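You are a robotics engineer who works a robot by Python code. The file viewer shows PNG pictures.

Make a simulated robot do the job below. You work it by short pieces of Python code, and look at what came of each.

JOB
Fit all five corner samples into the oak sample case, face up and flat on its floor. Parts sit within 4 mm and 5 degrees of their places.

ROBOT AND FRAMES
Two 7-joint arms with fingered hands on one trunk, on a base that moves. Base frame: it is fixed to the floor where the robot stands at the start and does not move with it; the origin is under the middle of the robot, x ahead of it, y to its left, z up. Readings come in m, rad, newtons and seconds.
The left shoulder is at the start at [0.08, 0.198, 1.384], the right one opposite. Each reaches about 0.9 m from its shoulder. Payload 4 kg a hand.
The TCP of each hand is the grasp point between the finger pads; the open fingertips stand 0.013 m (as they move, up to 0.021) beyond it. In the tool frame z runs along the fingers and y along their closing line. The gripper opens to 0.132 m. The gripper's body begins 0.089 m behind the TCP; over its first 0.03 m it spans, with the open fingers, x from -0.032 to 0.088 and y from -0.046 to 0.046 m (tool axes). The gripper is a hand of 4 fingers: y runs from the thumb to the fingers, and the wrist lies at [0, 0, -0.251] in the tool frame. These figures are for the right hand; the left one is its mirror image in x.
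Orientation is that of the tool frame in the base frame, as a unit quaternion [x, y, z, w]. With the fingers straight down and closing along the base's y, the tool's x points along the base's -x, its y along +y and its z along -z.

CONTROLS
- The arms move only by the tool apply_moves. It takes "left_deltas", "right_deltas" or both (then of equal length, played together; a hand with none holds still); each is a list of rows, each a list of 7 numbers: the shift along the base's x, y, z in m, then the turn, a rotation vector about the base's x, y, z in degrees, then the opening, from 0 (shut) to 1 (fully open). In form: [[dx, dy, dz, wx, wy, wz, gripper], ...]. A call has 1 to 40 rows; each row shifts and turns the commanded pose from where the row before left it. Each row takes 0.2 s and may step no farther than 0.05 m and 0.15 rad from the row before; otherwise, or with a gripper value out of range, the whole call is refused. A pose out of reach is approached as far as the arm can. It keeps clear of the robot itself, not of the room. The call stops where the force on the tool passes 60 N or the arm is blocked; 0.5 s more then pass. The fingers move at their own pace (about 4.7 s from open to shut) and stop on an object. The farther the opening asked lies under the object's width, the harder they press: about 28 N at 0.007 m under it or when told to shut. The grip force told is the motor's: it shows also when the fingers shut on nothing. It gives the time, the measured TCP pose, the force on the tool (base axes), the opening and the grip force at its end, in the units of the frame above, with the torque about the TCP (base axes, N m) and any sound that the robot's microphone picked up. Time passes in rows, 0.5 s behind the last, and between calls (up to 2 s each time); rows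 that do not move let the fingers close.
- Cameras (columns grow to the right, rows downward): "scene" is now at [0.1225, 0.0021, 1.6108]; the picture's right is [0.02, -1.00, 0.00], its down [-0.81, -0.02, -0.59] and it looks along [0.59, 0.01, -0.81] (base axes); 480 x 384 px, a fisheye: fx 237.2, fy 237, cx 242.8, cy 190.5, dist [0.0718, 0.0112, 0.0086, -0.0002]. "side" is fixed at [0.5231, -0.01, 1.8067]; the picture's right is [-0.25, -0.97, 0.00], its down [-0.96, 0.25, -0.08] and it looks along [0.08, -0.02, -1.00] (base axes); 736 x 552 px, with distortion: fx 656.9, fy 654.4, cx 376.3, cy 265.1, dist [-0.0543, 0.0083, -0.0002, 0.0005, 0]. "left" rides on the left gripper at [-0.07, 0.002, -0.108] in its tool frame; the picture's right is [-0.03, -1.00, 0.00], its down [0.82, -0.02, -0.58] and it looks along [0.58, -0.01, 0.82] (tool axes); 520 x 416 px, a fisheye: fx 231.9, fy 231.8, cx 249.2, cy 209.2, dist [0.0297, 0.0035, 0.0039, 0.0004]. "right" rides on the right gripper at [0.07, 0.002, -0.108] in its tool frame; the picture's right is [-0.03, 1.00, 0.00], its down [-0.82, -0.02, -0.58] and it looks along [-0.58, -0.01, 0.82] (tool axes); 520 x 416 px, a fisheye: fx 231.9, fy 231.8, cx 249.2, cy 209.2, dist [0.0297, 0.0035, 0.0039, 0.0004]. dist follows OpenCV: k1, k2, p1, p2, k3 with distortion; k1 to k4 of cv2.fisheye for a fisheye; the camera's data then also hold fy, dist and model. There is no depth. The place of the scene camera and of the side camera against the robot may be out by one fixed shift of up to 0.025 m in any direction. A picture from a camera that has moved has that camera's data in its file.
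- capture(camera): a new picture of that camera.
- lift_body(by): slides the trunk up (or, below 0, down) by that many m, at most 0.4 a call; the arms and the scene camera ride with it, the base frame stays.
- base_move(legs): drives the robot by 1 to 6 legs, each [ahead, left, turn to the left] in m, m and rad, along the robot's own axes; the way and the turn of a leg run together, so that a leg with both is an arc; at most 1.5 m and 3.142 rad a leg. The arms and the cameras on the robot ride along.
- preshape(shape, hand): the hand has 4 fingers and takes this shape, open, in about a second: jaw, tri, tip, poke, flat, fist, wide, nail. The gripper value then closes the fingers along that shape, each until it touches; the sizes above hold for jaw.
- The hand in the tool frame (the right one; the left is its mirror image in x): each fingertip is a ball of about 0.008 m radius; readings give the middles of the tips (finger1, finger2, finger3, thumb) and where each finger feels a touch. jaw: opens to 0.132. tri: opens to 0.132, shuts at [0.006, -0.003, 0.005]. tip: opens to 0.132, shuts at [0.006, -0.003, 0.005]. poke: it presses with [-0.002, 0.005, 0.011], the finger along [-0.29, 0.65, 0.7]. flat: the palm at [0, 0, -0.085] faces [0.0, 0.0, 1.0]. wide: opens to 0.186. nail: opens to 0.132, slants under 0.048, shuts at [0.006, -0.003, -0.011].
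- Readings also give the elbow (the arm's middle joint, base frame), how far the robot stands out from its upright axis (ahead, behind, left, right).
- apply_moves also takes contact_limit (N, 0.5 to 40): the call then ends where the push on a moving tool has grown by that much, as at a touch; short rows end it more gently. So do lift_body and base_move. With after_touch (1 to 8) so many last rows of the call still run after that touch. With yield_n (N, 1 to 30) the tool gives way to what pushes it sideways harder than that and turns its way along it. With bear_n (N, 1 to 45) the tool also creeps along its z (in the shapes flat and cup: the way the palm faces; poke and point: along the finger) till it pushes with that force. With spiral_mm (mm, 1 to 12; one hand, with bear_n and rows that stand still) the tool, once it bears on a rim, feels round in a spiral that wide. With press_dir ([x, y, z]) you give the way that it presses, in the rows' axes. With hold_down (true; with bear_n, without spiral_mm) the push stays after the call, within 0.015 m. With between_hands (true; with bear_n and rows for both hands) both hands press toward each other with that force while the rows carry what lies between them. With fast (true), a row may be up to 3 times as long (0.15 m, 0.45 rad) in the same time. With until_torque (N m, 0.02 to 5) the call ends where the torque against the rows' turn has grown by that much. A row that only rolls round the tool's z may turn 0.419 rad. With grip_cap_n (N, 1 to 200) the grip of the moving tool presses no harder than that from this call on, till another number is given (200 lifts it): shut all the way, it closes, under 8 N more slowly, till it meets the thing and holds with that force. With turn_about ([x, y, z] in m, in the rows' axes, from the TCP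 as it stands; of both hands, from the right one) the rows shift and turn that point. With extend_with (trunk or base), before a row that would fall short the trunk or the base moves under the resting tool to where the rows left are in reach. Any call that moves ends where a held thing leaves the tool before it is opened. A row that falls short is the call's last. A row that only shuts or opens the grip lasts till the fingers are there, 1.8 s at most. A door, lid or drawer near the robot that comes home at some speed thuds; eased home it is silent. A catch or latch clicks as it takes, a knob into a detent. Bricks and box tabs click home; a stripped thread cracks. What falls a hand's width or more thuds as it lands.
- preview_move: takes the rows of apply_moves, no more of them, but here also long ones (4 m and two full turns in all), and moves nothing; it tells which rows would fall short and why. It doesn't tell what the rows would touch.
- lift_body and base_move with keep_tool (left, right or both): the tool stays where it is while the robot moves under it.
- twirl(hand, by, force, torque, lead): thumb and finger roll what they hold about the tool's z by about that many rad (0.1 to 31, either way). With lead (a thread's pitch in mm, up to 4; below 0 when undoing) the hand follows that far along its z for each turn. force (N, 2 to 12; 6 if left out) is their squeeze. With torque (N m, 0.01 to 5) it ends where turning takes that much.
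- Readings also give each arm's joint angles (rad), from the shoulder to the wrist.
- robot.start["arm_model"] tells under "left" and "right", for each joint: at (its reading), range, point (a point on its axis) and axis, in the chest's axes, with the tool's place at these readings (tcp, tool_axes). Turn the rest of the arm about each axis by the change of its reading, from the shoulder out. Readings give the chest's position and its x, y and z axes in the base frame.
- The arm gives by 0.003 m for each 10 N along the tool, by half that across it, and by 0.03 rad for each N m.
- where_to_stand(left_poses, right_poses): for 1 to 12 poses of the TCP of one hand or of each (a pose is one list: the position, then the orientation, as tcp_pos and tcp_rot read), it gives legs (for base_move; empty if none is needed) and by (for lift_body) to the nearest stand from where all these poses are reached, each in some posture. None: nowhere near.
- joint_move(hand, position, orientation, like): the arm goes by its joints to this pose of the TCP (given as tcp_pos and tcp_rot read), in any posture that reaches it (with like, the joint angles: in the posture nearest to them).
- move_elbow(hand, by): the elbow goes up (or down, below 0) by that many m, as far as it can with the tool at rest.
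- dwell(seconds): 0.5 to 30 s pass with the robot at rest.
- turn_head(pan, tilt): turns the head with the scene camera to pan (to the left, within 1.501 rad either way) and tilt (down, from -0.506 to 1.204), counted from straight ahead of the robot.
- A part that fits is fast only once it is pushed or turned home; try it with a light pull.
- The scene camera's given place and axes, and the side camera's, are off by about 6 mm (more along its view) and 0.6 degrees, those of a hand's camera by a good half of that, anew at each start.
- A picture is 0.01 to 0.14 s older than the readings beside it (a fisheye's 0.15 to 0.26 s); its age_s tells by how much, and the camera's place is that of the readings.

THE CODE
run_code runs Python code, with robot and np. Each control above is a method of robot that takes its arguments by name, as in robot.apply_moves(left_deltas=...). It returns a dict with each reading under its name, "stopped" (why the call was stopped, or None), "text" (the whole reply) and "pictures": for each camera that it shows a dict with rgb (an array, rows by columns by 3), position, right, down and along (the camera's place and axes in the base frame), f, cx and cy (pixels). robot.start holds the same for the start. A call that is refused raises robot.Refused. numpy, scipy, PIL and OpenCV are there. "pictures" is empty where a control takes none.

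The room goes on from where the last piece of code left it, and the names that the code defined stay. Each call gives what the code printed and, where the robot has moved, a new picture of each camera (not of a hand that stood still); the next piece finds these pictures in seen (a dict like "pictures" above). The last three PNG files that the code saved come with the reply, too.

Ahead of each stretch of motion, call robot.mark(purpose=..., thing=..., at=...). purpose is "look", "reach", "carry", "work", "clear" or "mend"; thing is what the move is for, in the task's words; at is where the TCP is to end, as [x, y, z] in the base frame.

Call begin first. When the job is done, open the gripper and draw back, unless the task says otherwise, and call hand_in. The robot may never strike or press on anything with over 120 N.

Request:
begin()

```text
The code runs in /workdir/runs/start0.
time_s: 0.0
left_tcp_pos: [0.3635, 0.1373, 0.9866]
left_tcp_rot: [0.0, 1.0, 0.0, 0.001]
left_contact_force: [-0.2, 0.2, 0.0]
left_moment: [-0.03, 0.02, 0.02]
left_gripper_width: 0.1317
left_grasp_force: 0.0
left_shape: jaw
left_fingertips: [[-0.0179, 0.0734, 0.0045], [0.0177, 0.0746, 0.0057], [0.0184, -0.0735, 0.0055], [-0.0181, -0.0745, 0.0053]]
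left_joint angles: [-0.206, -0.834, 1.389, 1.435, 2.047, 2.637, -2.459]
left_elbow: [0.0731, 0.1998, 1.1496]
right_tcp_pos: [0.3559, -0.1511, 1.031]
right_tcp_rot: [0.0, 1.0, 0.001, -0.001]
right_contact_force: [0.5, -0.2, -0.3]
right_moment: [0.01, 0.0, -0.02]
right_gripper_width: 0.1319
right_grasp_force: 0.0
right_shape: jaw
right_fingertips: [[0.0183, 0.0744, 0.0051], [-0.018, 0.0738, 0.0052], [-0.0181, -0.0746, 0.0051], [0.0179, -0.0743, 0.0049]]
right_joint angles: [-0.166, -0.935, 1.581, 1.415, 1.847, 2.861, 0.442]
right_elbow: [0.0744, -0.1959, 1.1705]
trunk travel left (down, up): [-0.794, 0.046]
robot x, y, heading: [-0.0005, 0.0022, -0.006]
stands out: [0.458, 0.275, 0.286, 0.281]
chest position: [0.002, 0.0002, 1.3846]
chest axes: [[1.0, 0.0, -0.0008], [0.0, 1.0, 0.0], [0.0008, 0.0, 1.0]]
head pan, tilt: [0.024, 0.944]
at 0 s; pictures: scene, right, left, side
```

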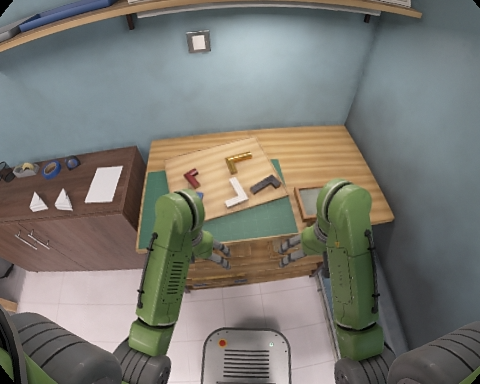

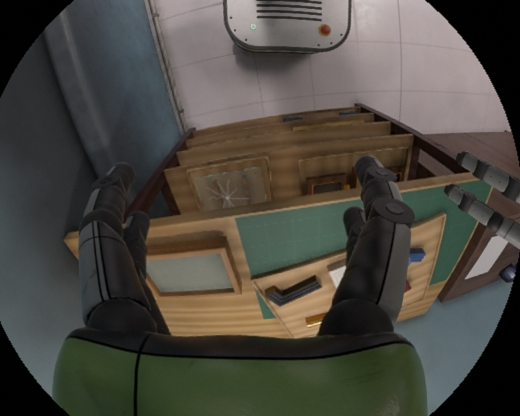

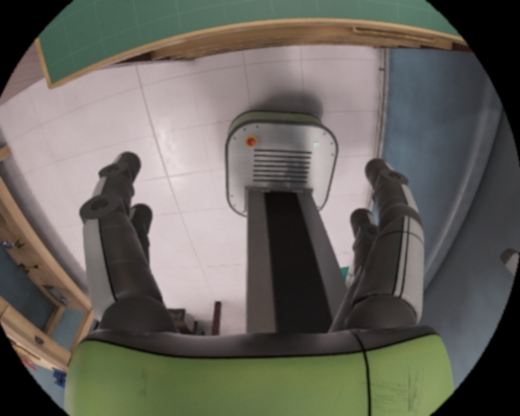

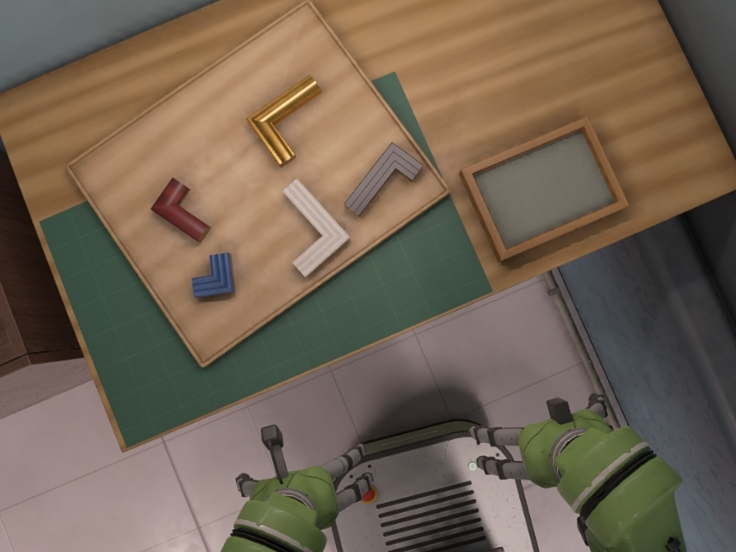

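```python
from PIL import Image
import cv2
print(robot.start.keys())
P=robot.start['pictures']
for k,v in P.items():
    print(k,{a:(b if a!='rgb' else b.shape) for a,b in v.items()})
    Image.fromarray(v['rgb']).save(f'z_{k}0.png')
def crop(im,box,s,name):
    I=Image.fromarray(im).crop(box); I=I.resize((I.width*s,I.height*s),Image.BICUBIC); I.save(name)
crop(P['side']['rgb'],(130,50,440,320),4,'a.png')
crop(P['side']['rgb'],(440,100,650,280),5,'b.png')
crop(P['scene']['rgb'],(130,110,400,270),4,'c.png')
print(robot.start['arm_model'])
```

```text
dict_keys(['stopped', 'text', 'time_s', 'left_tcp_pos', 'left_tcp_rot', 'left_contact_force', 'left_moment', 'left_gripper_width', 'left_grasp_force', 'left_shape', 'left_fingertips', 'left_joint angles', 'left_elbow', 'right_tcp_pos', 'right_tcp_rot', 'right_contact_force', 'right_moment', 'right_gripper_width', 'right_grasp_force', 'right_shape', 'right_fingertips', 'right_joint angles', 'right_elbow', 'trunk travel left (down, up)', 'robot x, y, heading', 'stands out', 'chest position', 'chest axes', 'head pan, tilt', 'pictures', 'arm_model'])
scene {'position': array([0.1225, 0.0021, 1.6108]), 'right': array([ 0.024 , -0.9997,  0.    ]), 'down': array([-0.8103, -0.0194, -0.5856]), 'along': array([ 0.5855,  0.0141, -0.8106]), 'f': 237.2, 'cx': 242.8, 'cy': 190.5, 'fy': 237.0, 'dist': array([ 0.0718,  0.0112,  0.0086, -0.0002]), 'model': 'fisheye', 'age_s': 0.237, 'rgb': (384, 480, 3)}
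right {'position': array([ 0.2858, -0.1507,  1.1414]), 'right': array([2.540e-02, 9.997e-01, 3.000e-04]), 'down': array([ 0.8167, -0.0209,  0.5768]), 'along': array([ 0.5766, -0.0144, -0.8169]), 'f': 231.9, 'cx': 249.2, 'cy': 209.2, 'fy': 231.8, 'dist': array([0.0297, 0.0035, 0.0039, 0.0004]), 'model': 'fisheye', 'age_s': 0.198, 'rgb': (416, 520, 3)}
left {'position': array([0.4327, 0.1411, 1.0949]), 'right': array([ 2.430e-02, -9.997e-01, -1.000e-04]), 'down': array([-0.8159, -0.0199,  0.5778]), 'along': array([-0.5776, -0.0139, -0.8162]), 'f': 231.9, 'cx': 249.2, 'cy': 209.2, 'fy': 231.8, 'dist': array([0.0297, 0.0035, 0.0039, 0.0004]), 'model': 'fisheye', 'age_s': 0.212, 'rgb': (416, 520, 3)}
side {'position': array([ 0.5231, -0.01  ,  1.8067]), 'right': array([-0.2515, -0.9679,  0.    ]), 'down': array([-0.9649,  0.2507, -0.0777]), 'along': array([ 0.0752, -0.0195, -0.997 ]), 'f': 656.9, 'cx': 376.3, 'cy': 265.1, 'fy': 654.4, 'dist': array([-0.0543,  0.0083, -0.0002,  0.0005,  0.    ]), 'model': 'radial', 'age_s': 0.112, 'rgb': (552, 736, 3)}
{'left': {'at': [-0.20647, -0.83409, 1.38893, 1.43414, 2.0471, 2.63649, -2.45882], 'range': [[-1.8675, 1.8675], [-1.15192, 2.16421], [-0.45379, 1.65806], [0.03491, 2.56563], [-2.86234, 2.86234], [-2.86234, 2.86234], [-3.00197, 3.00197]], 'point': [[0.0787, 0.1976, 0.1002], [0.0788, 0.1976, 0.0002], [-0.0428, 0.2231, -0.1127], [0.0738, 0.1986, -0.2364], [0.1755, 0.1774, -0.2296], [0.361, 0.1385, -0.1452], [0.3611, 0.1385, -0.2152]], 'axis': [[-0.0008, 0.0, 1.0], [-0.205, -0.9788, -0.0001], [-0.205, -0.9788, -0.0001], [-0.205, -0.9788, -0.0001], [-0.8941, 0.1873, -0.4068], [-0.6723, 0.5463, 0.4996], [-0.0009, -0.0001, 1.0]], 'slides': [False, False, False, False, False, False, False], 'tcp': [0.3612, 0.1385, -0.3965], 'tool_axes':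 [[-1.0, 0.0, -0.0009], [0.0, 1.0, 0.0001], [0.0009, 0.0001, -1.0]]}, 'right': {'at': [-0.16528, -0.93619, 1.58162, 1.41476, 1.84691, 2.86007, 0.44139], 'range': [[-1.8675, 1.8675], [-1.15192, 2.16421], [-0.45379, 1.65806], [0.03491, 2.56563], [-2.86234, 2.86234], [-2.86234, 2.86234], [-3.00197, 3.00197]], 'point': [[0.0787, -0.1975, 0.1003], [0.0788, -0.1975, 0.0002], [-0.0545, -0.2197, -0.0995], [0.0737, -0.1984, -0.2118], [0.1754, -0.1814, -0.1977], [0.3559, -0.1513, -0.1], [0.356, -0.1513, -0.17]], 'axis': [[0.0008, 0.0, -1.0], [0.1645, -0.9864, 0.0002], [0.1645, -0.9864, 0.0002], [0.1645, -0.9864, 0.0002], [0.8702, 0.1452, 0.4708], [0.7833, 0.3699, -0.4996], [0.0008, -0.0001, -1.0]], 'slides': [False, False, False, False, False, False, False], 'tcp': [0.3561, -0.1513, -0.3513], 'tool_axes': [[-1.0, 0.0, -0.0008], [0.0, 1.0, -0.0001], [0.0008, -0.0001, -1.0]]}}
at 0 s; pictures: a.png, b.png, c.png
```

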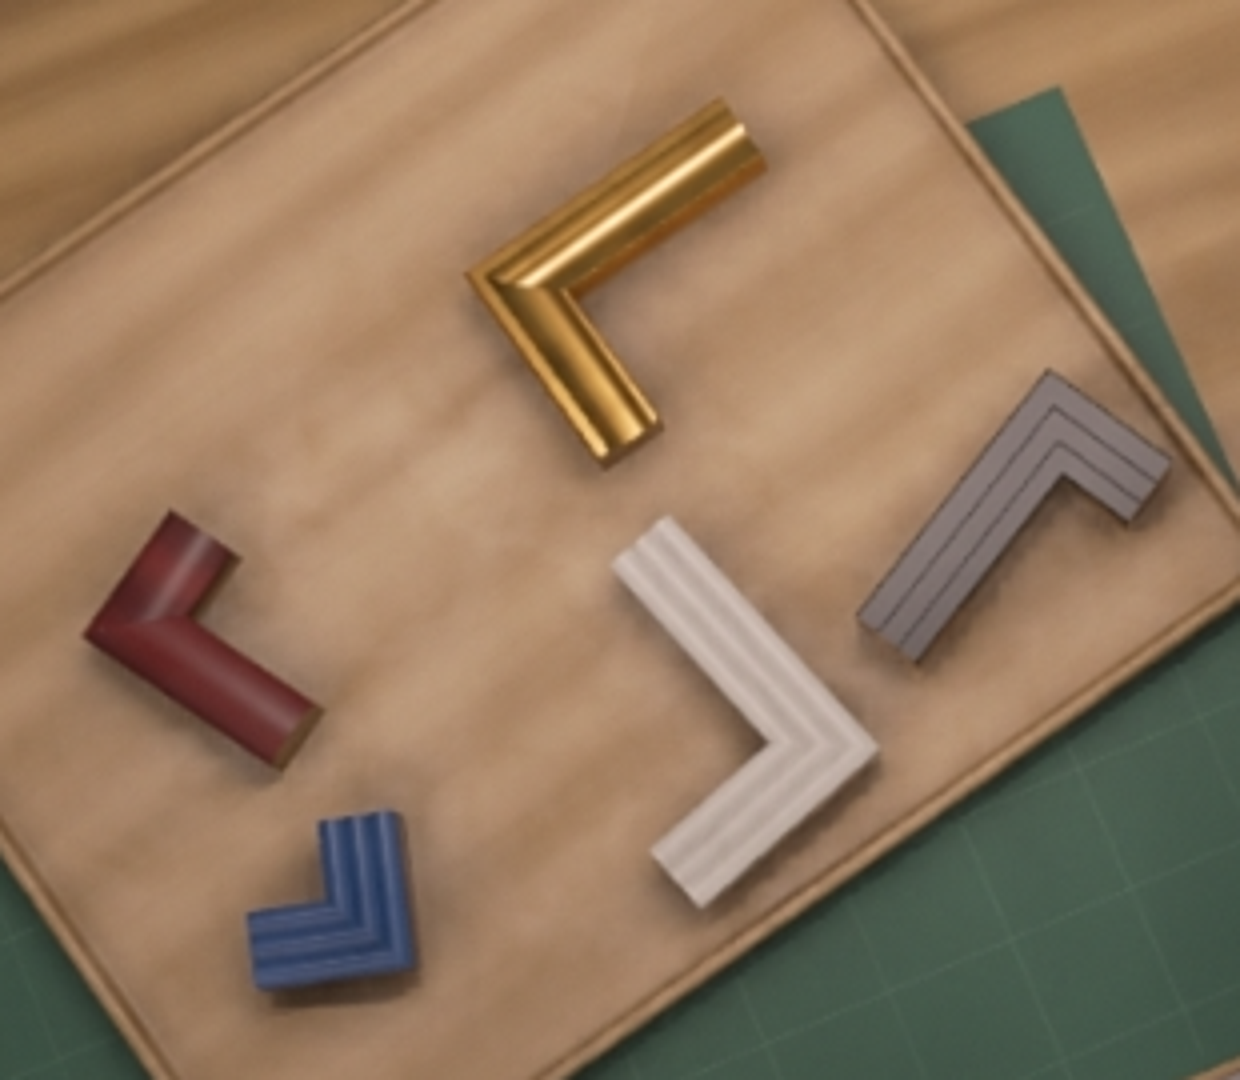

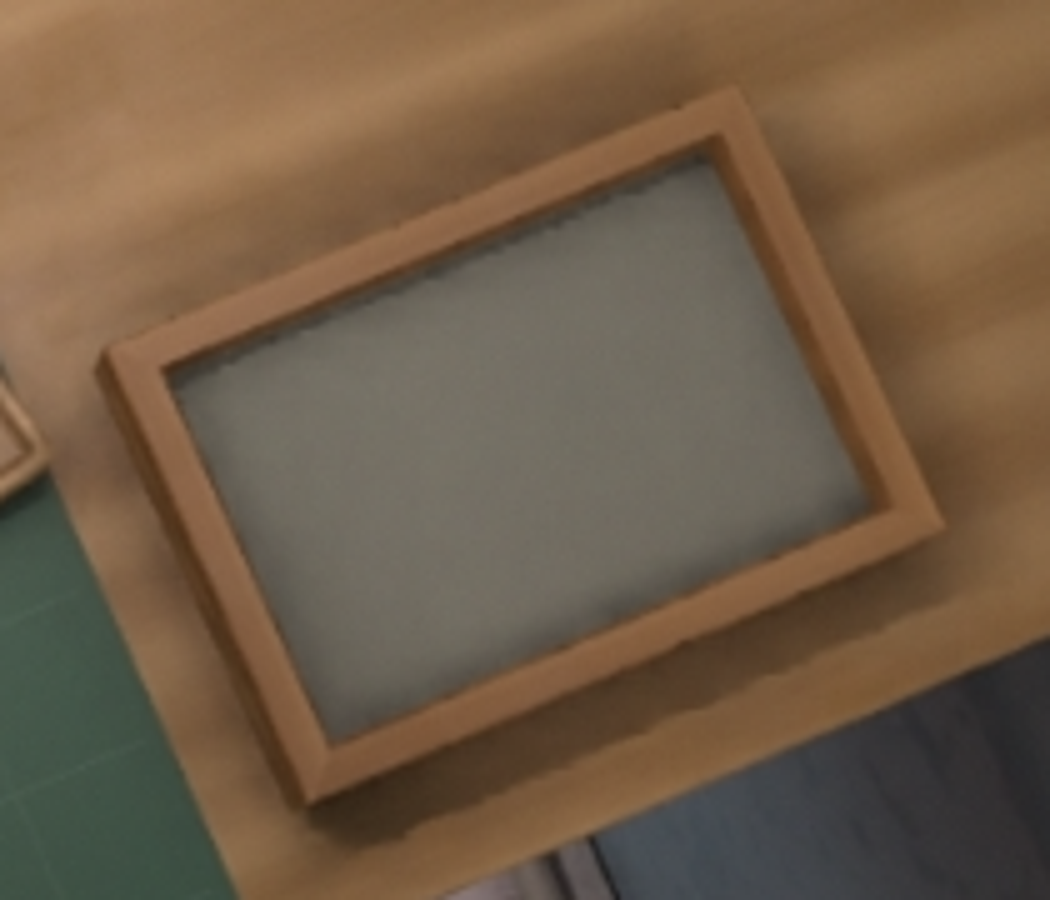

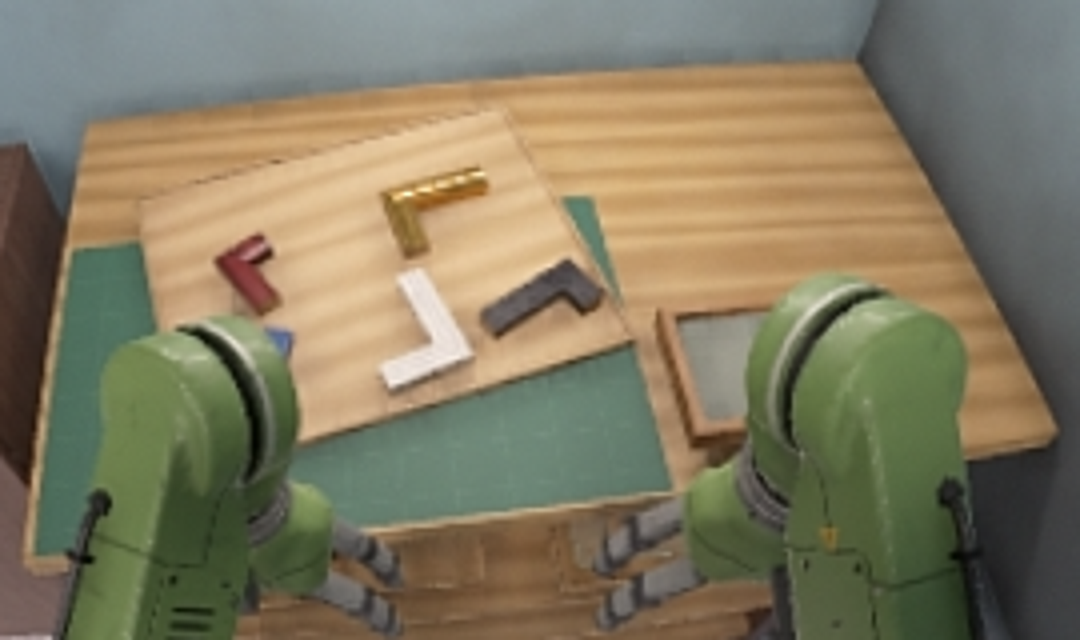

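```python
from scipy.spatial.transform import Rotation as Rot
from scipy.optimize import least_squares
def Kof(c): return np.array([[c['f'],0,c['cx']],[0,c.get('fy',c['f']),c['cy']],[0,0,1.]])
def Rof(c):
    R=np.array([c['right'],c['down'],c['along']],float)
    u,s,vt=np.linalg.svd(R); return u@vt
def proj(c,X):
    X=np.atleast_2d(np.array(X,float)); Y=(X-np.array(c['position']))@Rof(c).T
    if c['model']=='fisheye':
        r=np.hypot(Y[:,0],Y[:,1]); th=np.arctan2(r,Y[:,2]); k=c['dist']
        td=th*(1+k[0]*th**2+k[1]*th**4+k[2]*th**6+k[3]*th**8)
        x=Y[:,0]/np.maximum(r,1e-12)*td; y=Y[:,1]/np.maximum(r,1e-12)*td
    else:
        a=Y[:,0]/Y[:,2]; b=Y[:,1]/Y[:,2]; r2=a*a+b*b; k1,k2,p1,p2,k3=c['dist']
        g=1+k1*r2+k2*r2**2+k3*r2**3
        x=a*g+2*p1*a*b+p2*(r2+2*a*a); y=b*g+p1*(r2+2*b*b)+2*p2*a*b
    return np.c_[c['f']*x+c['cx'],c['fy']*y+c['cy']]
def ray(c,uv):
    uv=np.atleast_2d(np.array(uv,float))
    if c['model']=='fisheye':
        x=(uv[:,0]-c['cx'])/c['f']; y=(uv[:,1]-c['cy'])/c['fy']; td=np.hypot(x,y); th=td.copy(); k=c['dist']
        for _ in range(30): th=td/(1+k[0]*th**2+k[1]*th**4+k[2]*th**6+k[3]*th**8)
        d=np.c_[x/td*np.sin(th),y/td*np.sin(th),np.cos(th)]
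    else:
        p=cv2.undistortPoints(uv.reshape(-1,1,2),Kof(c),np.array(c['dist'],float)).reshape(-1,2)
        d=np.c_[p,np.ones(len(p))]; d/=np.linalg.norm(d,axis=1)[:,None]
    return d@Rof(c)
def onz(c,uv,z):
    d=ray(c,uv); o=np.array(c['position']); t=(z-o[2])/d[:,2]; return o+d*t[:,None]
def tri(obs):
    A=np.zeros((3,3)); b=np.zeros(3)
    for c,uv in obs:
        d=ray(c,uv)[0]; M=np.eye(3)-np.outer(d,d); A+=M; b+=M@np.array(c['position'])
    X=np.linalg.solve(A,b)
    return X,[np.round(proj(c,X)[0]-np.array(uv),1) for c,uv in obs]
def uncrop(p,box,s): return (np.array(p,float)+0.5)/s-0.5+np.array(box[:2])
sa=lambda p:uncrop(p,(130,50),4); sb=lambda p:uncrop(p,(440,100),5); sc=lambda p:uncrop(p,(130,110),4)
np.set_printoptions(precision=4,suppress=True,linewidth=160)
for n,a,b in [('gray corner',sa((1050,368)),sc((568,258))),('white corner',sa((879,747)),sc((473,350))),('gold corner',sa((467,273)),sc((381,192))),('red corner',sa((84,635)),sc((217,261))),('case outer FL',sb((108,350)),sc((660,308))),('case outer NL',sb((308,800)),sc((697,437))),('mat corner',(395,72),sc((592,197))),('table NL',(123,451),sc((22,562)))]:
    print(n,tri([(P['side'],a),(P['scene'],b)]))
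crop(P['right']['rgb'],(120,200,460,350),4,'a.png')
```

```text
gray corner (array([ 0.7715, -0.1023,  0.8358]), [array([ 2. , -0.4]), array([-0.7, -0. ])])
white corner (array([ 0.6474, -0.0032,  0.8404]), [array([ 1.4, -0.3]), array([-0.5, -0. ])])
gold corner (array([0.8633, 0.103 , 0.8362]), [array([ 1.4, -0.3]), array([-0.5, -0. ])])
red corner (array([0.767 , 0.2775, 0.8269]), [array([ 1.8, -0.5]), array([-0.6, -0.1])])
case outer FL (array([ 0.7025, -0.192 ,  0.8421]), [array([ 2.9, -0.4]), array([-1.1, -0. ])])
case outer NL (array([ 0.5572, -0.2154,  0.8327]), [array([ 2.7, -0.3]), array([-1.1, -0. ])])
mat corner (array([ 0.8842, -0.1377,  0.8128]), [array([ 2.3, -0.4]), array([-0.8, -0. ])])
table NL (array([0.4197, 0.4173, 0.7985]), [array([-0.7,  0.4]), array([0.3, 0. ])])
at 0 s; pictures: a.png
```

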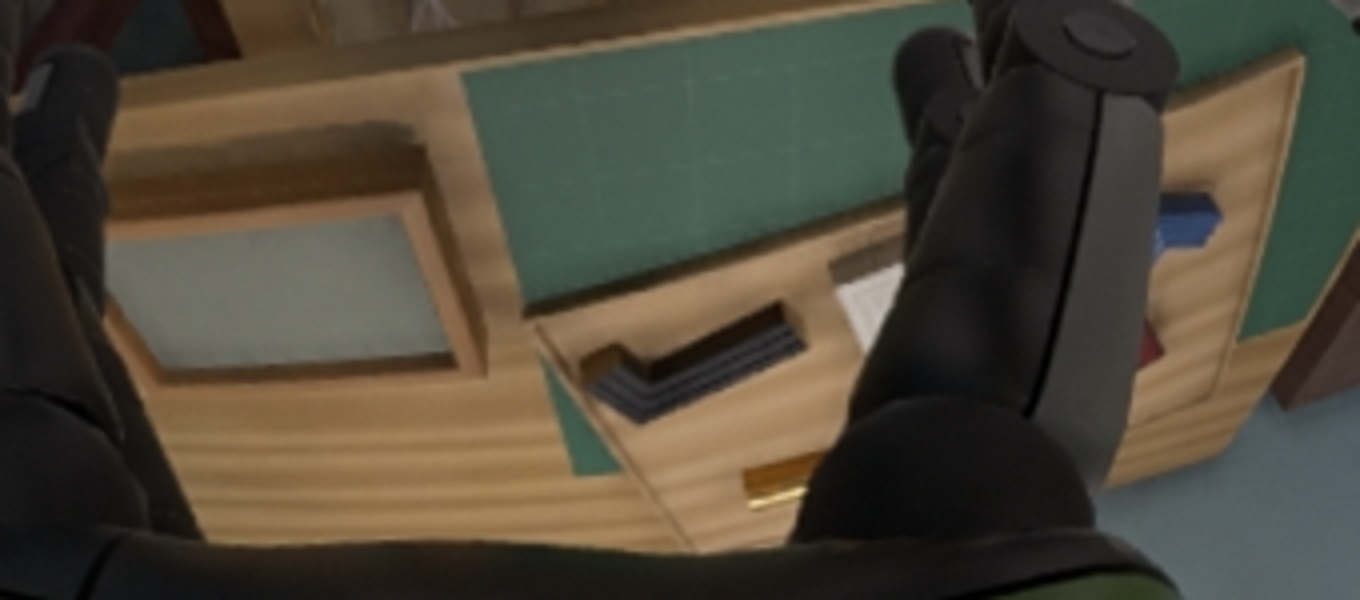

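```python
sr=lambda p:uncrop(p,(120,200),4)
for n,a,b,c in [('case outer NL',sb((308,800)),sc((697,437)),sr((421,189))),('case outer FL',sb((108,350)),sc((660,308)),sr((472,377))),('case inner NL',sb((331,745)),None,sr((402,211))),('case inner FL',sb((163,370)),None,sr((457,369))),('case inner FR',sb((722,133)),None,sr((163,385))),('gray corner',sa((1050,368)),sc((568,258)),sr((641,425))),('gray end out',sa((859,618)),None,sr((807,345))),('mat corner',(395,72),sc((592,197)),sr((574,477))),('mat near corner',(493,291),sc((672,489)),sr((461,73)))]:
    o=[(P['side'],a),(P['right'],c)]
    print(n,tri(o))
    if b is not None: print('    ',tri(o+[(P['scene'],b)]))
pts={'gold':[(467,273),(722,96),(768,162),(574,296),(663,424),(606,465)],
'white':[(879,747),(668,514),(612,565),(770,742),(651,853),(703,910)],
'gray':[(1050,368),(859,618),(917,662),(1063,473),(1129,523),(1173,462)],
'red':[(84,635),(278,771),(322,709),(194,620),(241,556),(172,510)],
'blue':[(415,968),(398,810),(319,820),(327,902),(248,912),(257,990)]}
for k,v in pts.items():
    X=onz(P['side'],[sa(p) for p in v],0.835)
    print(k,X[0],np.linalg.norm(np.roll(X,-1,0)-X,axis=1), np.degrees(np.arctan2(*(X[1]-X[0])[[1,0]])), np.degrees(np.arctan2(*(X[5]-X[0])[[1,0]])))
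X=onz(P['side'],[sb(p) for p in [(163,370),(722,133),(892,508),(331,745)]],0.835);print(X,np.linalg.norm(np.roll(X,-1,0)-X,axis=1))
crop(P['side']['rgb'],(200,380,700,552),3,'b.png')
```

```text
case outer NL (array([ 0.5564, -0.2012,  0.8662]), [array([-2.2,  0.7]), array([-1.9,  0.3])])
     (array([ 0.5516, -0.205 ,  0.8627]), [array([0.8, 3.4]), array([-4.3, -3.2]), array([-1.9, -2.7])])
case outer FL (array([ 0.6991, -0.1846,  0.8628]), [array([ 0.5, -0.2]), array([ 0.4, -0.1])])
     (array([ 0.6959, -0.1872,  0.861 ]), [array([2.7, 1.8]), array([-0.9, -1.6]), array([-1.2, -1.6])])
case inner NL (array([ 0.5702, -0.2113,  0.8657]), [array([-2.6,  0.7]), array([-2.2,  0.4])])
case inner FL (array([ 0.6886, -0.1948,  0.8656]), [array([-1.6,  0.5]), array([-1.2,  0.2])])
case inner FR (array([ 0.7181, -0.3701,  0.8636]), [array([-4.6,  0.3]), array([-2.8,  0.1])])
gray corner (array([ 0.7658, -0.0943,  0.8562]), [array([-1.9,  1. ]), array([-1.3,  0.4])])
     (array([ 0.7624, -0.0973,  0.8551]), [array([0.7, 2.8]), array([-2.5, -0.7]), array([-1.3, -1.3])])
gray end out (array([ 0.6936, -0.0059,  0.8551]), [array([-0.1,  0. ]), array([-0.,  0.])])
mat corner (array([ 0.8777, -0.1295,  0.83  ]), [array([-1.4,  0.6]), array([-0.8,  0.2])])
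     (array([ 0.8747, -0.1327,  0.8293]), [array([1.1, 2.1]), array([-2. , -0.5]), array([-1.4, -1. ])])
mat near corner (array([ 0.5153, -0.1827,  0.841 ]), [array([-1.8,  0.7]), array([-1.7,  0.4])])
     (array([ 0.5113, -0.1854,  0.8357]), [array([0.1, 2.9]), array([-3.4, -3.5]), array([-1.2, -2.6])])
gold [0.8638 0.1053 0.835 ] [0.1185 0.0316 0.0899 0.0605 0.0265 0.0921] -68.80743673324172 -158.68379825350985
white [ 0.6482 -0.001   0.835 ] [0.119  0.0285 0.0899 0.0606 0.0289 0.0892] 27.414499782126143 118.59580587504833
gray [ 0.7719 -0.0993  0.835 ] [0.1196 0.0274 0.0904 0.0312 0.0287 0.0587] 128.64348965038192 -142.66466582443374
red [0.7649 0.2781 0.835 ] [0.091  0.0284 0.0598 0.0299 0.0321 0.0576] -139.2181193542118 -48.51555879993948
blue [0.6114 0.1862 0.835 ] [0.0595 0.0298 0.031  0.0298 0.0294 0.0595] -7.472469876864827 83.42931362692613
[[ 0.6942 -0.2033  0.835 ]
 [ 0.7227 -0.388   0.835 ]
 [ 0.5986 -0.4057  0.835 ]
 [ 0.5718 -0.2219  0.835 ]] [0.1868 0.1254 0.1857 0.1237]
at 0 s; pictures: b.png
```

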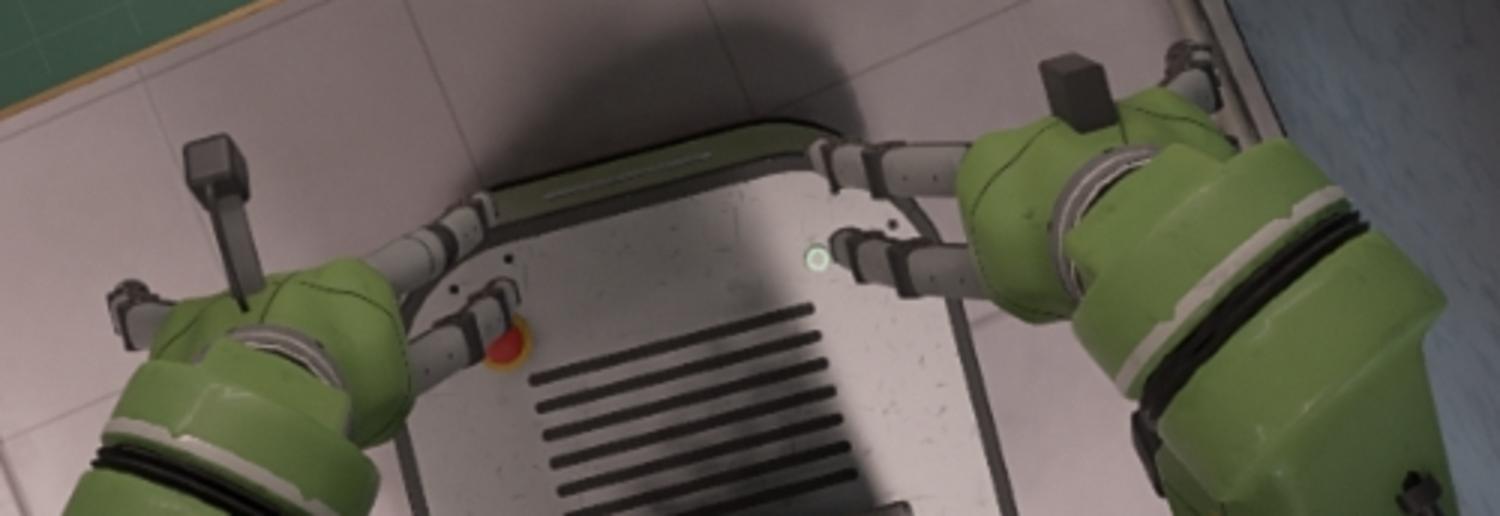

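```python
pieces={'gold':(4,3,-1),'white':(4,3,1),'gray':(4,2,1),'red':(3,2,1),'blue':(2,2,1)}
letter={'gold':'G','white':'W','gray':'y','red':'r','blue':'b'}
# case frame: i along base +x (4 cells), j along base +y (6 cells)
dirs=[(1,0),(0,1),(-1,0),(0,-1)]
def cells(n,i,j,k):
    L,S,c=pieces[n]; a=dirs[k]; b=dirs[(k+c)%4]
    return frozenset([(i+a[0]*t,j+a[1]*t) for t in range(L)]+[(i+b[0]*t,j+b[1]*t) for t in range(S)])
pl={n:[((i,j,k),cells(n,i,j,k)) for i in range(4) for j in range(6) for k in range(4) if all(0<=a<4 and 0<=b<6 for a,b in cells(n,i,j,k))] for n in pieces}
sols=[]
def rec(ns,used,cur):
    if not ns: sols.append(dict(cur)); return
    for p,c in pl[ns[0]]:
        if not c&used: rec(ns[1:],used|c,cur+[(ns[0],p)])
rec(list(pieces),frozenset(),[])
cur_ang={'gold':-68.8,'white':28,'gray':128.2,'red':-139,'blue':-7}
wrap=lambda a:(a+180)%360-180
for s in sols:
    g=[[' ']*6 for _ in range(4)]
    for n,p in s.items():
        for a,b in cells(n,*p): g[3-a][5-b]=letter[n]
    print('\n'.join(' '.join(r) for r in g)); print(s,{n:round(wrap(p[2]*90-8.5-cur_ang[n])) for n,p in s.items()});print()
c2=robot.capture(camera='side')['pictures']['side']
print(np.abs(c2['rgb'].astype(int)-P['side']['rgb']).mean())
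```

```text
G y W W W W
G y y y y W
G r r r b W
G G G r b b
{'gold': (0, 5, 0), 'white': (3, 0, 1), 'gray': (2, 4, 3), 'red': (1, 2, 1), 'blue': (0, 1, 3)} {'gold': 60, 'white': 54, 'gray': 133, 'red': -140, 'blue': -92}

b b r G G G
W b r r r G
W y y y y G
W W W W y G
{'gold': (3, 0, 2), 'white': (0, 5, 3), 'gray': (1, 1, 1), 'red': (2, 3, 3), 'blue': (3, 4, 1)} {'gold': -120, 'white': -126, 'gray': -47, 'red': 40, 'blue': 88}

0.8010035969334174
at 0 s; pictures: none, as the robot has not moved
```

```python
def avg(cam,n=12):
    cs=[robot.capture(camera=cam)['pictures'][cam] for _ in range(n)]
    c=dict(cs[-1]); c['f32']=np.mean([x['rgb'].astype(np.float32) for x in cs],0); c['rgb']=np.clip(c['f32']+.5,0,255).astype(np.uint8); return c
S0=avg('side'); R0=avg('right'); C0=avg('scene')
def zoom(c,box,s,name=None,gamma=1.0,lines=None,pts=None):
    im=c['f32'] if 'f32' in c else c['rgb'].astype(np.float32)
    im=im[box[1]:box[3],box[0]:box[2]]
    im=cv2.resize(im,None,fx=s,fy=s,interpolation=cv2.INTER_CUBIC)
    im=np.ascontiguousarray((255*np.clip(im/255,0,1)**gamma).astype(np.uint8))
    for L in (lines or []):
        L=np.array(L); X=np.concatenate([np.linspace(L[i],L[i+1],12) for i in range(len(L)-1)])
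        uv=(proj(c,X)-np.array(box[:2])+.5)*s-.5
        cv2.polylines(im,[np.round(uv*16).astype(np.int32)],False,(0,255,255),1,cv2.LINE_AA,4)
    if pts is not None:
        for uv in (proj(c,pts)-np.array(box[:2])+.5)*s-.5: cv2.circle(im,tuple(np.round(uv).astype(int).tolist()),3,(255,0,255),-1)
    if name: Image.fromarray(im).save(name)
    return im
zoom(R0,(135,225,265,310),10,'a.png',0.7)
zoom(R0,(250,250,360,340),11,'b.png',0.6)
zoom(C0,(175,140,330,230),8,'c.png',0.9)
print(robot.capture(camera='side').get('time_s'))
```

```text
None
at 0 s; pictures: a.png, b.png, c.png
```

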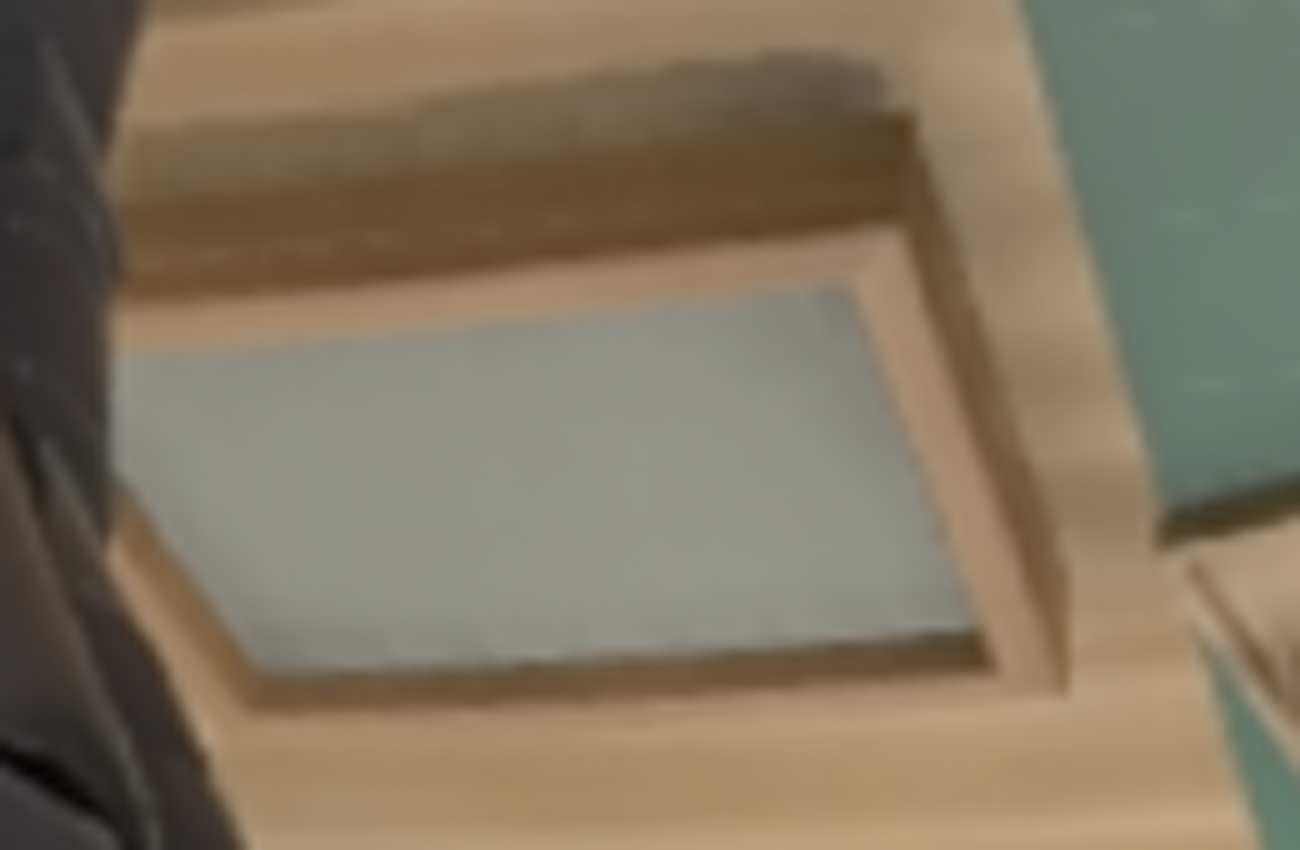

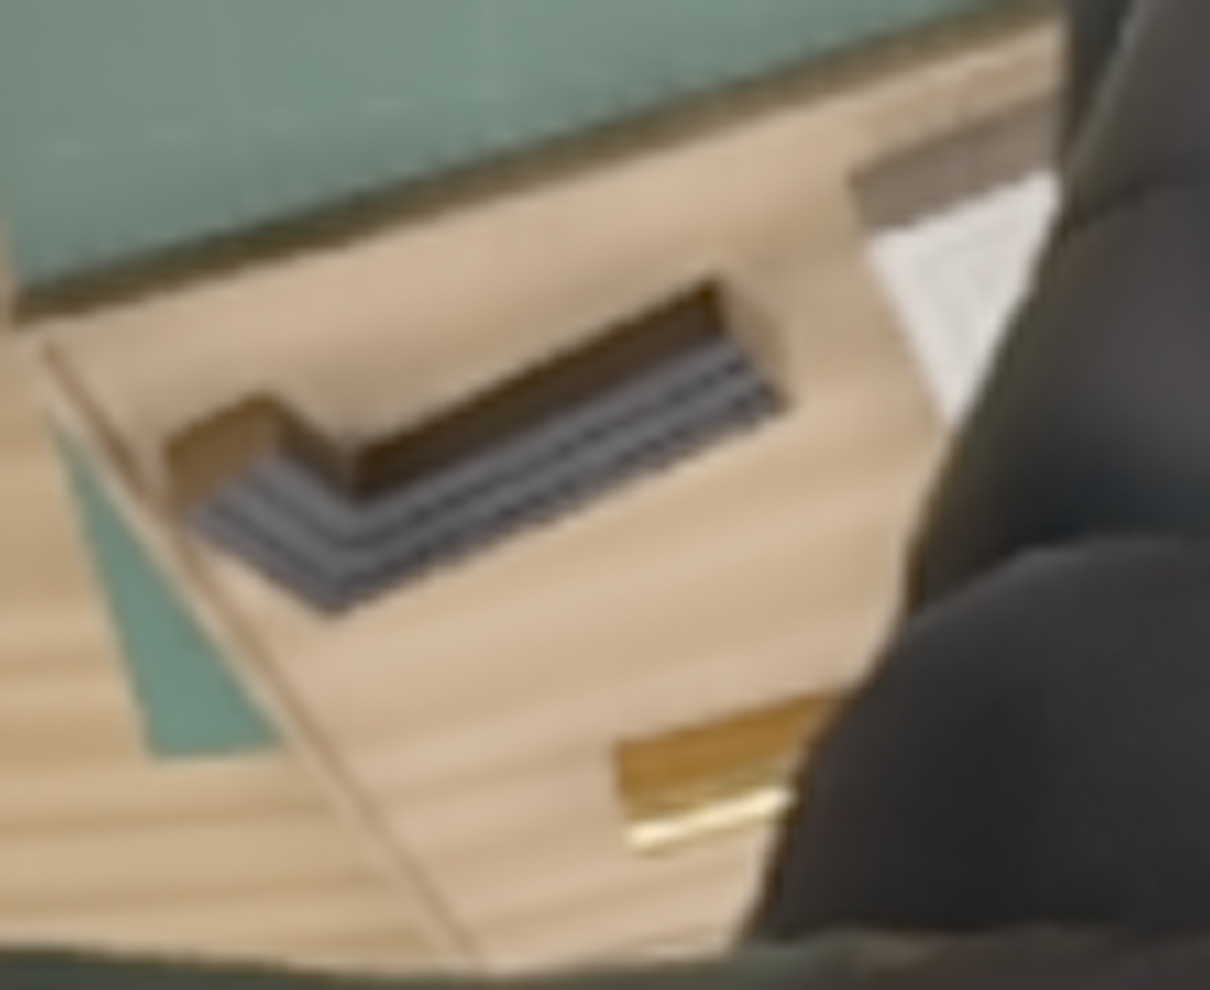

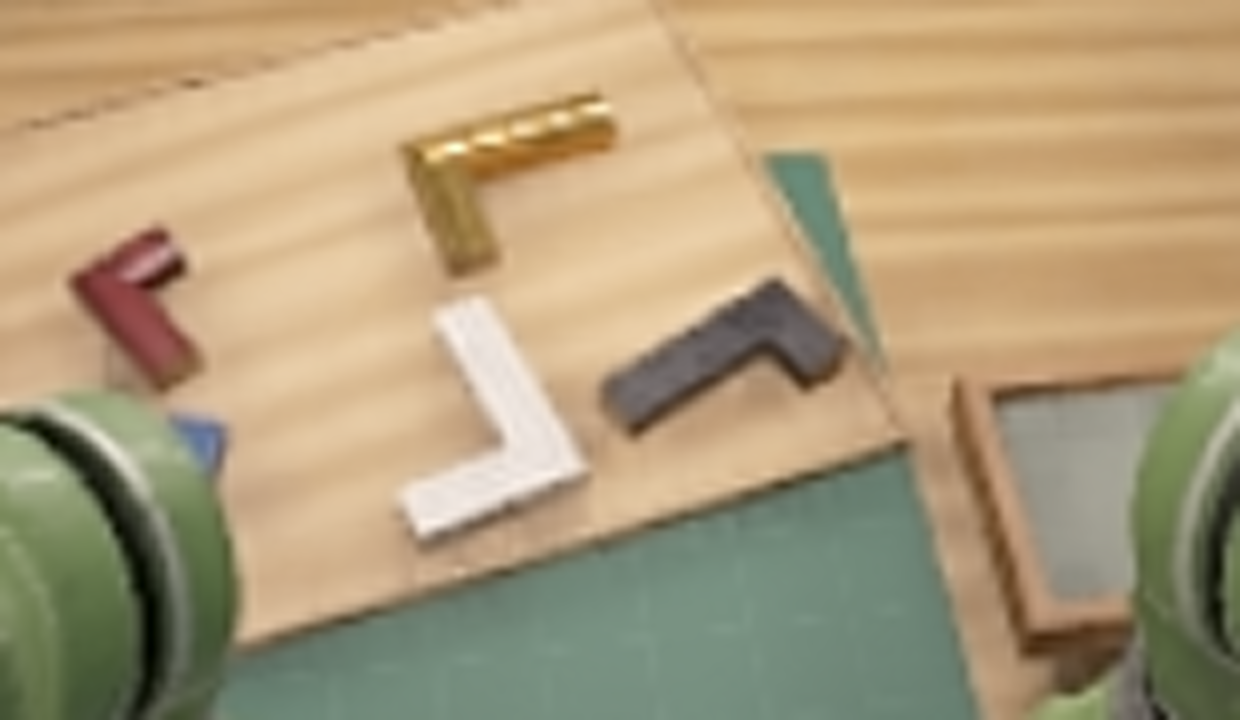

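```python
def vh(c,top,bot,ztop):
    T=onz(c,top,ztop)[0]; d=ray(c,bot)[0]; o=c['position']; r=np.linalg.norm((T-o)[:2]); return ztop-(o[2]+d[2]*r/np.linalg.norm(d[:2]))
ua=lambda p:uncrop(p,(135,225),10); ub=lambda p:uncrop(p,(250,250),11)
print('case outer',vh(R0,ua((902,222)),ua((917,112)),0.863))
print('case inner',vh(R0,ua((620,690)),ua((620,652)),0.863))
print('gray',vh(R0,ub((735,335)),ub((722,270)),0.856),vh(R0,ub((365,510)),ub((358,450)),0.856))
print('white',vh(R0,ub((868,240)),ub((847,178)),0.856))
print('tray',vh(R0,ub((500,190)),ub((497,160)),0.84))
def quat(yaw):  # yaw = base angle of tool y minus 90
    return (Rot.from_euler('z',yaw,degrees=True)*Rot.from_quat([0,1,0,0])).as_quat()
for nm,p in [('gold',(0.86,0.045,0.85)),('white',(0.69,0.04,0.85)),('gray',(0.72,-0.055,0.85)),('red',(0.73,0.23,0.85)),('blue',(0.64,0.2,0.85)),('case',(0.64,-0.29,0.87))]:
    out=[]
    for yaw in range(-180,180,45):
        r=robot.where_to_stand(right_poses=[list(p)+list(quat(yaw))])
        out.append((yaw,r.get('legs'),r.get('by')))
    print(nm,out)
print(r)
```

```text
case outer 0.02793207321572133
case inner 0.009755764098832831
gray 0.01570256760531641 0.01482725052041134
white 0.01529039107650898
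tray 0.007220179020100415
gold [(-180, [[0.15, 0.0, 0.0], [0.0, 0.0, 1.047]], -0.2), (-135, [[0.15, 0.0, 0.0], [0.0, 0.0, 1.047]], -0.2), (-90, [[0.15, 0.0, 0.0], [0.0, 0.0, 1.047]], -0.2), (-45, [[0.15, 0.0, 0.0], [0.0, 0.0, 1.047]], -0.2), (0, [[0.15, 0.0, 0.0], [0.0, 0.0, 1.047]], -0.2), (45, [[0.15, 0.0, 0.0], [0.0, 0.0, 1.047]], -0.2), (90, [[0.15, 0.0, 0.0], [0.0, 0.0, 1.047]], -0.2), (135, [[0.15, 0.0, 0.0], [0.0, 0.0, 1.047]], -0.2)]
white [(-180, [[0.15, 0.075, 0.0]], -0.1), (-135, [[0.15, 0.075, 0.0]], -0.1), (-90, [[0.15, 0.075, 0.0]], -0.1), (-45, [[0.15, 0.075, 0.0]], -0.1), (0, [[0.15, 0.075, 0.0]], -0.1), (45, [[0.15, 0.075, 0.0]], -0.1), (90, [[0.15, 0.075, 0.0]], -0.1), (135, [[0.15, 0.075, 0.0]], -0.1)]
gray [(-180, [[0.15, 0.0, 0.0]], -0.2), (-135, [[0.15, 0.0, 0.0]], -0.2), (-90, [[0.15, 0.0, 0.0]], -0.2), (-45, [[0.15, 0.0, 0.0]], -0.2), (0, [[0.15, 0.0, 0.0]], -0.2), (45, [[0.15, 0.0, 0.0]], -0.2), (90, [[0.15, 0.0, 0.0]], -0.2), (135, [[0.15, 0.0, 0.0]], -0.2)]
red [(-180, [[0.15, 0.225, 0.0], [0.0, 0.0, 0.262]], -0.1), (-135, [[0.15, 0.225, 0.0], [0.0, 0.0, 0.262]], -0.1), (-90, [[0.15, 0.225, 0.0], [0.0, 0.0, 0.262]], -0.1), (-45, [[0.15, 0.225, 0.0], [0.0, 0.0, 0.262]], -0.1), (0, [[0.15, 0.225, 0.0], [0.0, 0.0, 0.262]], -0.1), (45, [[0.15, 0.225, 0.0], [0.0, 0.0, 0.262]], -0.1), (90, [[0.15, 0.225, 0.0], [0.0, 0.0, 0.262]], -0.1), (135, [[0.15, 0.225, 0.0], [0.0, 0.0, 0.262]], -0.1)]
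blue [(-180, [[0.15, 0.15, 0.0]], -0.1), (-135, [[0.15, 0.15, 0.0]], -0.1), (-90, [[0.15, 0.15, 0.0]], -0.1), (-45, [[0.15, 0.15, 0.0]], -0.1), (0, [[0.15, 0.15, 0.0]], -0.1), (45, [[0.15, 0.15, 0.0]], -0.1), (90, [[0.15, 0.15, 0.0]], -0.1), (135, [[0.15, 0.15, 0.0]], -0.1)]
case [(-180, [[0.075, 0.0, 0.0]], -0.1), (-135, [[0.075, 0.0, 0.0]], -0.1), (-90, [[0.075, 0.0, 0.0]], -0.1), (-45, [[0.075, 0.0, 0.0]], -0.1), (0, [[0.075, 0.0, 0.0]], -0.1), (45, [[0.075, 0.0, 0.0]], -0.1), (90, [[0.075, 0.0, 0.0]], -0.1), (135, [[0.075, 0.0, 0.0]], -0.1)]
{'stopped': None, 'text': 'legs: [[0.075, 0.0, 0.0]]\nby: -0.1', 'legs': [[0.075, 0.0, 0.0]], 'by': -0.1, 'pictures': {}}
at 0 s; pictures: scene, side
```

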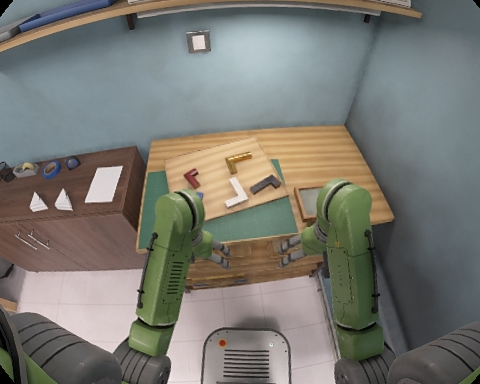

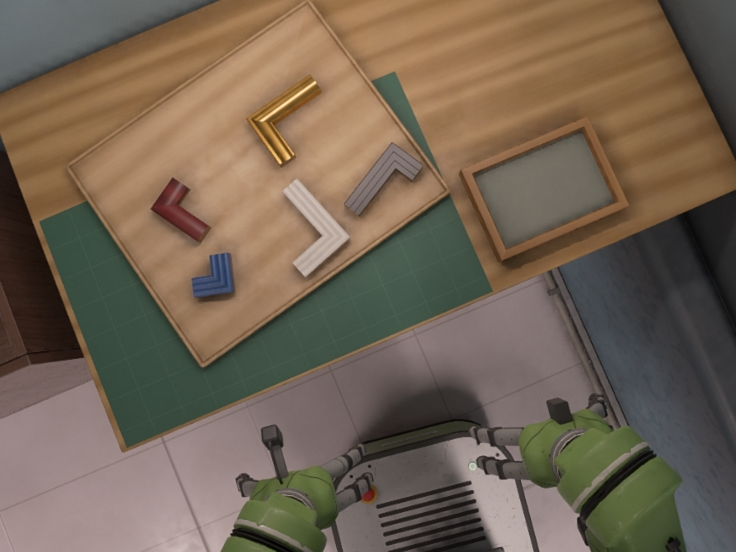

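```python
L0=avg('left',4)
print('estop',tri([(L0,(251,142)),(R0,(325,30)),(C0,(222,343))]))
print('base front top (scene)',onz(C0,[(215,331),(246,329),(280,331),(203,360),(291,360)],0.25))
print('base front floor (left)',onz(L0,[(245,113),(275,110),(310,115)],0.03))
print('base front floor (side)',onz(S0,[(365,441),(420,426),(465,420)],0.03))
print('table edge',onz(S0,[(123,451),(493,293),(735,189)],0.815))
print('shelf R0', onz(R0,[(195,131),(275,115),(355,107)],0.1),onz(R0,[(195,131),(275,115),(355,107)],0.0))
print('leg foot', tri([(R0,(192,129)),(S0,(553,272))]))
AM=robot.start['arm_model']
def fk(q,side='right'):
    m=AM[side]; R=np.eye(3); t=np.zeros(3); pts=[]
    for i in range(7):
        p=np.array(m['point'][i]); a=np.array(m['axis'][i]); a=a/np.linalg.norm(a)
        pts.append(R@p+t)
        Ri=Rot.from_rotvec(a*(q[i]-m['at'][i])).as_matrix()
        t=t+R@(p-Ri@p); R=R@Ri
    return R@np.array(m['tcp'])+t, R@np.array(m['tool_axes']).T, np.array(pts)
def ik(p,yaw,stand,q0=None,side='right'):
    bx,by,h,z=stand; Rb=Rot.from_euler('z',h,degrees=True).as_matrix()
    pl_=Rb.T@(np.array(p)-[bx,by,z]); Rl=Rb.T@Rot.from_quat(quat(yaw)).as_matrix()
    m=AM[side]; lo,hi=np.array(m['range']).T
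    q0=np.array(m['at']) if q0 is None else np.array(q0); q0=q0.copy(); lo=lo.copy();hi=hi.copy(); lo[6]=-9;hi[6]=9
    q0[6]=m['at'][6]-np.radians(yaw-h)
    def f(q):
        a,R,_=fk(q,side); return np.r_[(a-pl_)*100,Rot.from_matrix(R@Rl.T).as_rotvec()*30,(q-q0)*0.03]
    r=least_squares(f,q0,bounds=(lo+.03,hi-.001)); return r.x,np.linalg.norm(r.fun[:6])
for stand in [(0.17,0.12,9,1.25),(0.17,0.12,9,1.2),(0.16,0.16,9,1.22)]:
    print(stand)
    for nm,p in [('gold',(0.865,0.045,0.85)),('goldS',(0.80,0.07,0.85)),('white',(0.69,0.04,0.85)),('gray',(0.72,-0.055,0.85)),('red',(0.71,0.225,0.85)),('blue',(0.64,0.2,0.85)),('case',(0.64,-0.29,0.87)),('caseR',(0.67,-0.36,0.93))]:
        q,e=ik(p,0,stand); print('  ',nm,q,round(e,3), 'elbow z',round(fk(q)[2][3,2]+stand[3],3))
```

```text
estop (array([0.1299, 0.1251, 0.2075]), [array([0.4, 0.5]), array([-2.4, -2.2]), array([-1.9, -2. ])])
base front top (scene) [[ 0.1814  0.1512  0.25  ]
 [ 0.1984 -0.013   0.25  ]
 [ 0.1877 -0.1942  0.25  ]
 [ 0.0254  0.2044  0.25  ]
 [ 0.0336 -0.2483  0.25  ]]
base front floor (left) [[ 0.213   0.1549  0.03  ]
 [ 0.232   0.0196  0.03  ]
 [ 0.2199 -0.1453  0.03  ]]
base front floor (side) [[ 0.2074  0.1033  0.03  ]
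 [ 0.2089 -0.0489  0.03  ]
 [ 0.1938 -0.1694  0.03  ]]
table edge [[ 0.4217  0.4091  0.815 ]
 [ 0.5124 -0.1895  0.815 ]
 [ 0.573  -0.5984  0.815 ]]
shelf R0 [[ 0.571  -0.4088  0.1   ]
 [ 0.5095 -0.041   0.1   ]
 [ 0.4541  0.3353  0.1   ]] [[ 0.5984 -0.4335  0.    ]
 [ 0.531  -0.0304  0.    ]
 [ 0.4703  0.382   0.    ]]
leg foot (array([ 0.5167, -0.4051,  0.2802]), [array([-7.4,  1.6]), array([-12.2,   4. ])])
(0.17, 0.12, 9, 1.25)
   gold [-0.0247  0.8008  0.3547  0.5402  2.4272  2.0954  1.0381] 0.0 elbow z 1.099
   goldS [-0.0923  0.4169  0.688   0.7384  2.2756  2.3374  0.9541] 0.0 elbow z 1.054
   white [-0.0877 -0.1641  1.0997  1.0401  2.0728  2.606   0.7467] 0.0 elbow z 1.014
   gray [ 0.1396 -0.0941  1.0856  0.9593  2.1191  2.5487  0.5658] 0.0 elbow z 1.021
   red [-0.4313  0.3219  0.7367  0.8292  2.2179  2.4195  1.2353] 0.0 elbow z 1.04
   blue [-0.4718 -0.0246  0.9615  1.0456  2.0595  2.6224  1.1172] 0.0 elbow z 1.012
   case [ 0.7187 -0.2088  1.2939  0.8722  2.1073  2.5628 -0.0248] 0.0 elbow z 1.04
   caseR [ 0.8068  0.1605  1.2193  0.6164  2.0297  2.6565 -0.1905] 0.0 elbow z 1.088
(0.17, 0.12, 9, 1.2)
   gold [-0.0247  0.8005  0.4417  0.5688  2.3133  2.2811  0.9242] 0.0 elbow z 1.064
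   goldS [-0.0923  0.4372  0.7699  0.7406  2.1245  2.5421  0.8029] 0.0 elbow z 1.022
   white [-0.0877 -0.1839  1.299   0.9302  1.898   2.8055  0.5719] 0.0 elbow z 0.994
   gray [ 0.1396 -0.1021  1.2637  0.8636  1.9584  2.7388  0.4051] 0.0 elbow z 1.0
   red [-0.4313  0.3468  0.8129  0.835   2.0333  2.6535  1.0506] 0.0 elbow z 1.008
   blue [-0.4717 -0.0356  1.1423  0.9531  1.8462  2.8613  0.904 ] 0.0 elbow z 0.99
   case [ 0.7186 -0.2141  1.4972  0.7299  1.99    2.7025 -0.1421] 0.0 elbow z 1.023
   caseR [ 0.8067  0.2132  1.3843  0.4376  1.9303  2.7694 -0.2898] 0.0 elbow z 1.077
(0.16, 0.16, 9, 1.22)
   gold [0.044  0.8269 0.3837 0.542  2.3744 2.1846 0.9167] 0.0 elbow z 1.081
   goldS [-0.0157  0.4321  0.7382  0.7326  2.196   2.4489  0.7979] 0.0 elbow z 1.036
   white [ 0.0093 -0.1707  1.218   0.969   1.9818  2.7125  0.5588] 0.0 elbow z 1.002
   gray [ 0.2285 -0.045   1.1545  0.8794  2.0452  2.6387  0.4031] 0.0 elbow z 1.01
   red [-0.3545  0.2677  0.8407  0.8613  2.0847  2.5918  1.0253] 0.0 elbow z 1.016
   blue [-0.3833 -0.1011  1.1133  1.0293  1.911   2.7917  0.8803] 0.0 elbow z 0.995
   case [ 0.781  -0.0439  1.2866  0.7381  2.0621  2.618  -0.1323] 0.0 elbow z 1.033
   caseR [ 0.856   0.3758  1.1124  0.5142  2.0153  2.6732 -0.254 ] 0.0 elbow z 1.086
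at 0 s; pictures: none, as the robot has not moved
```

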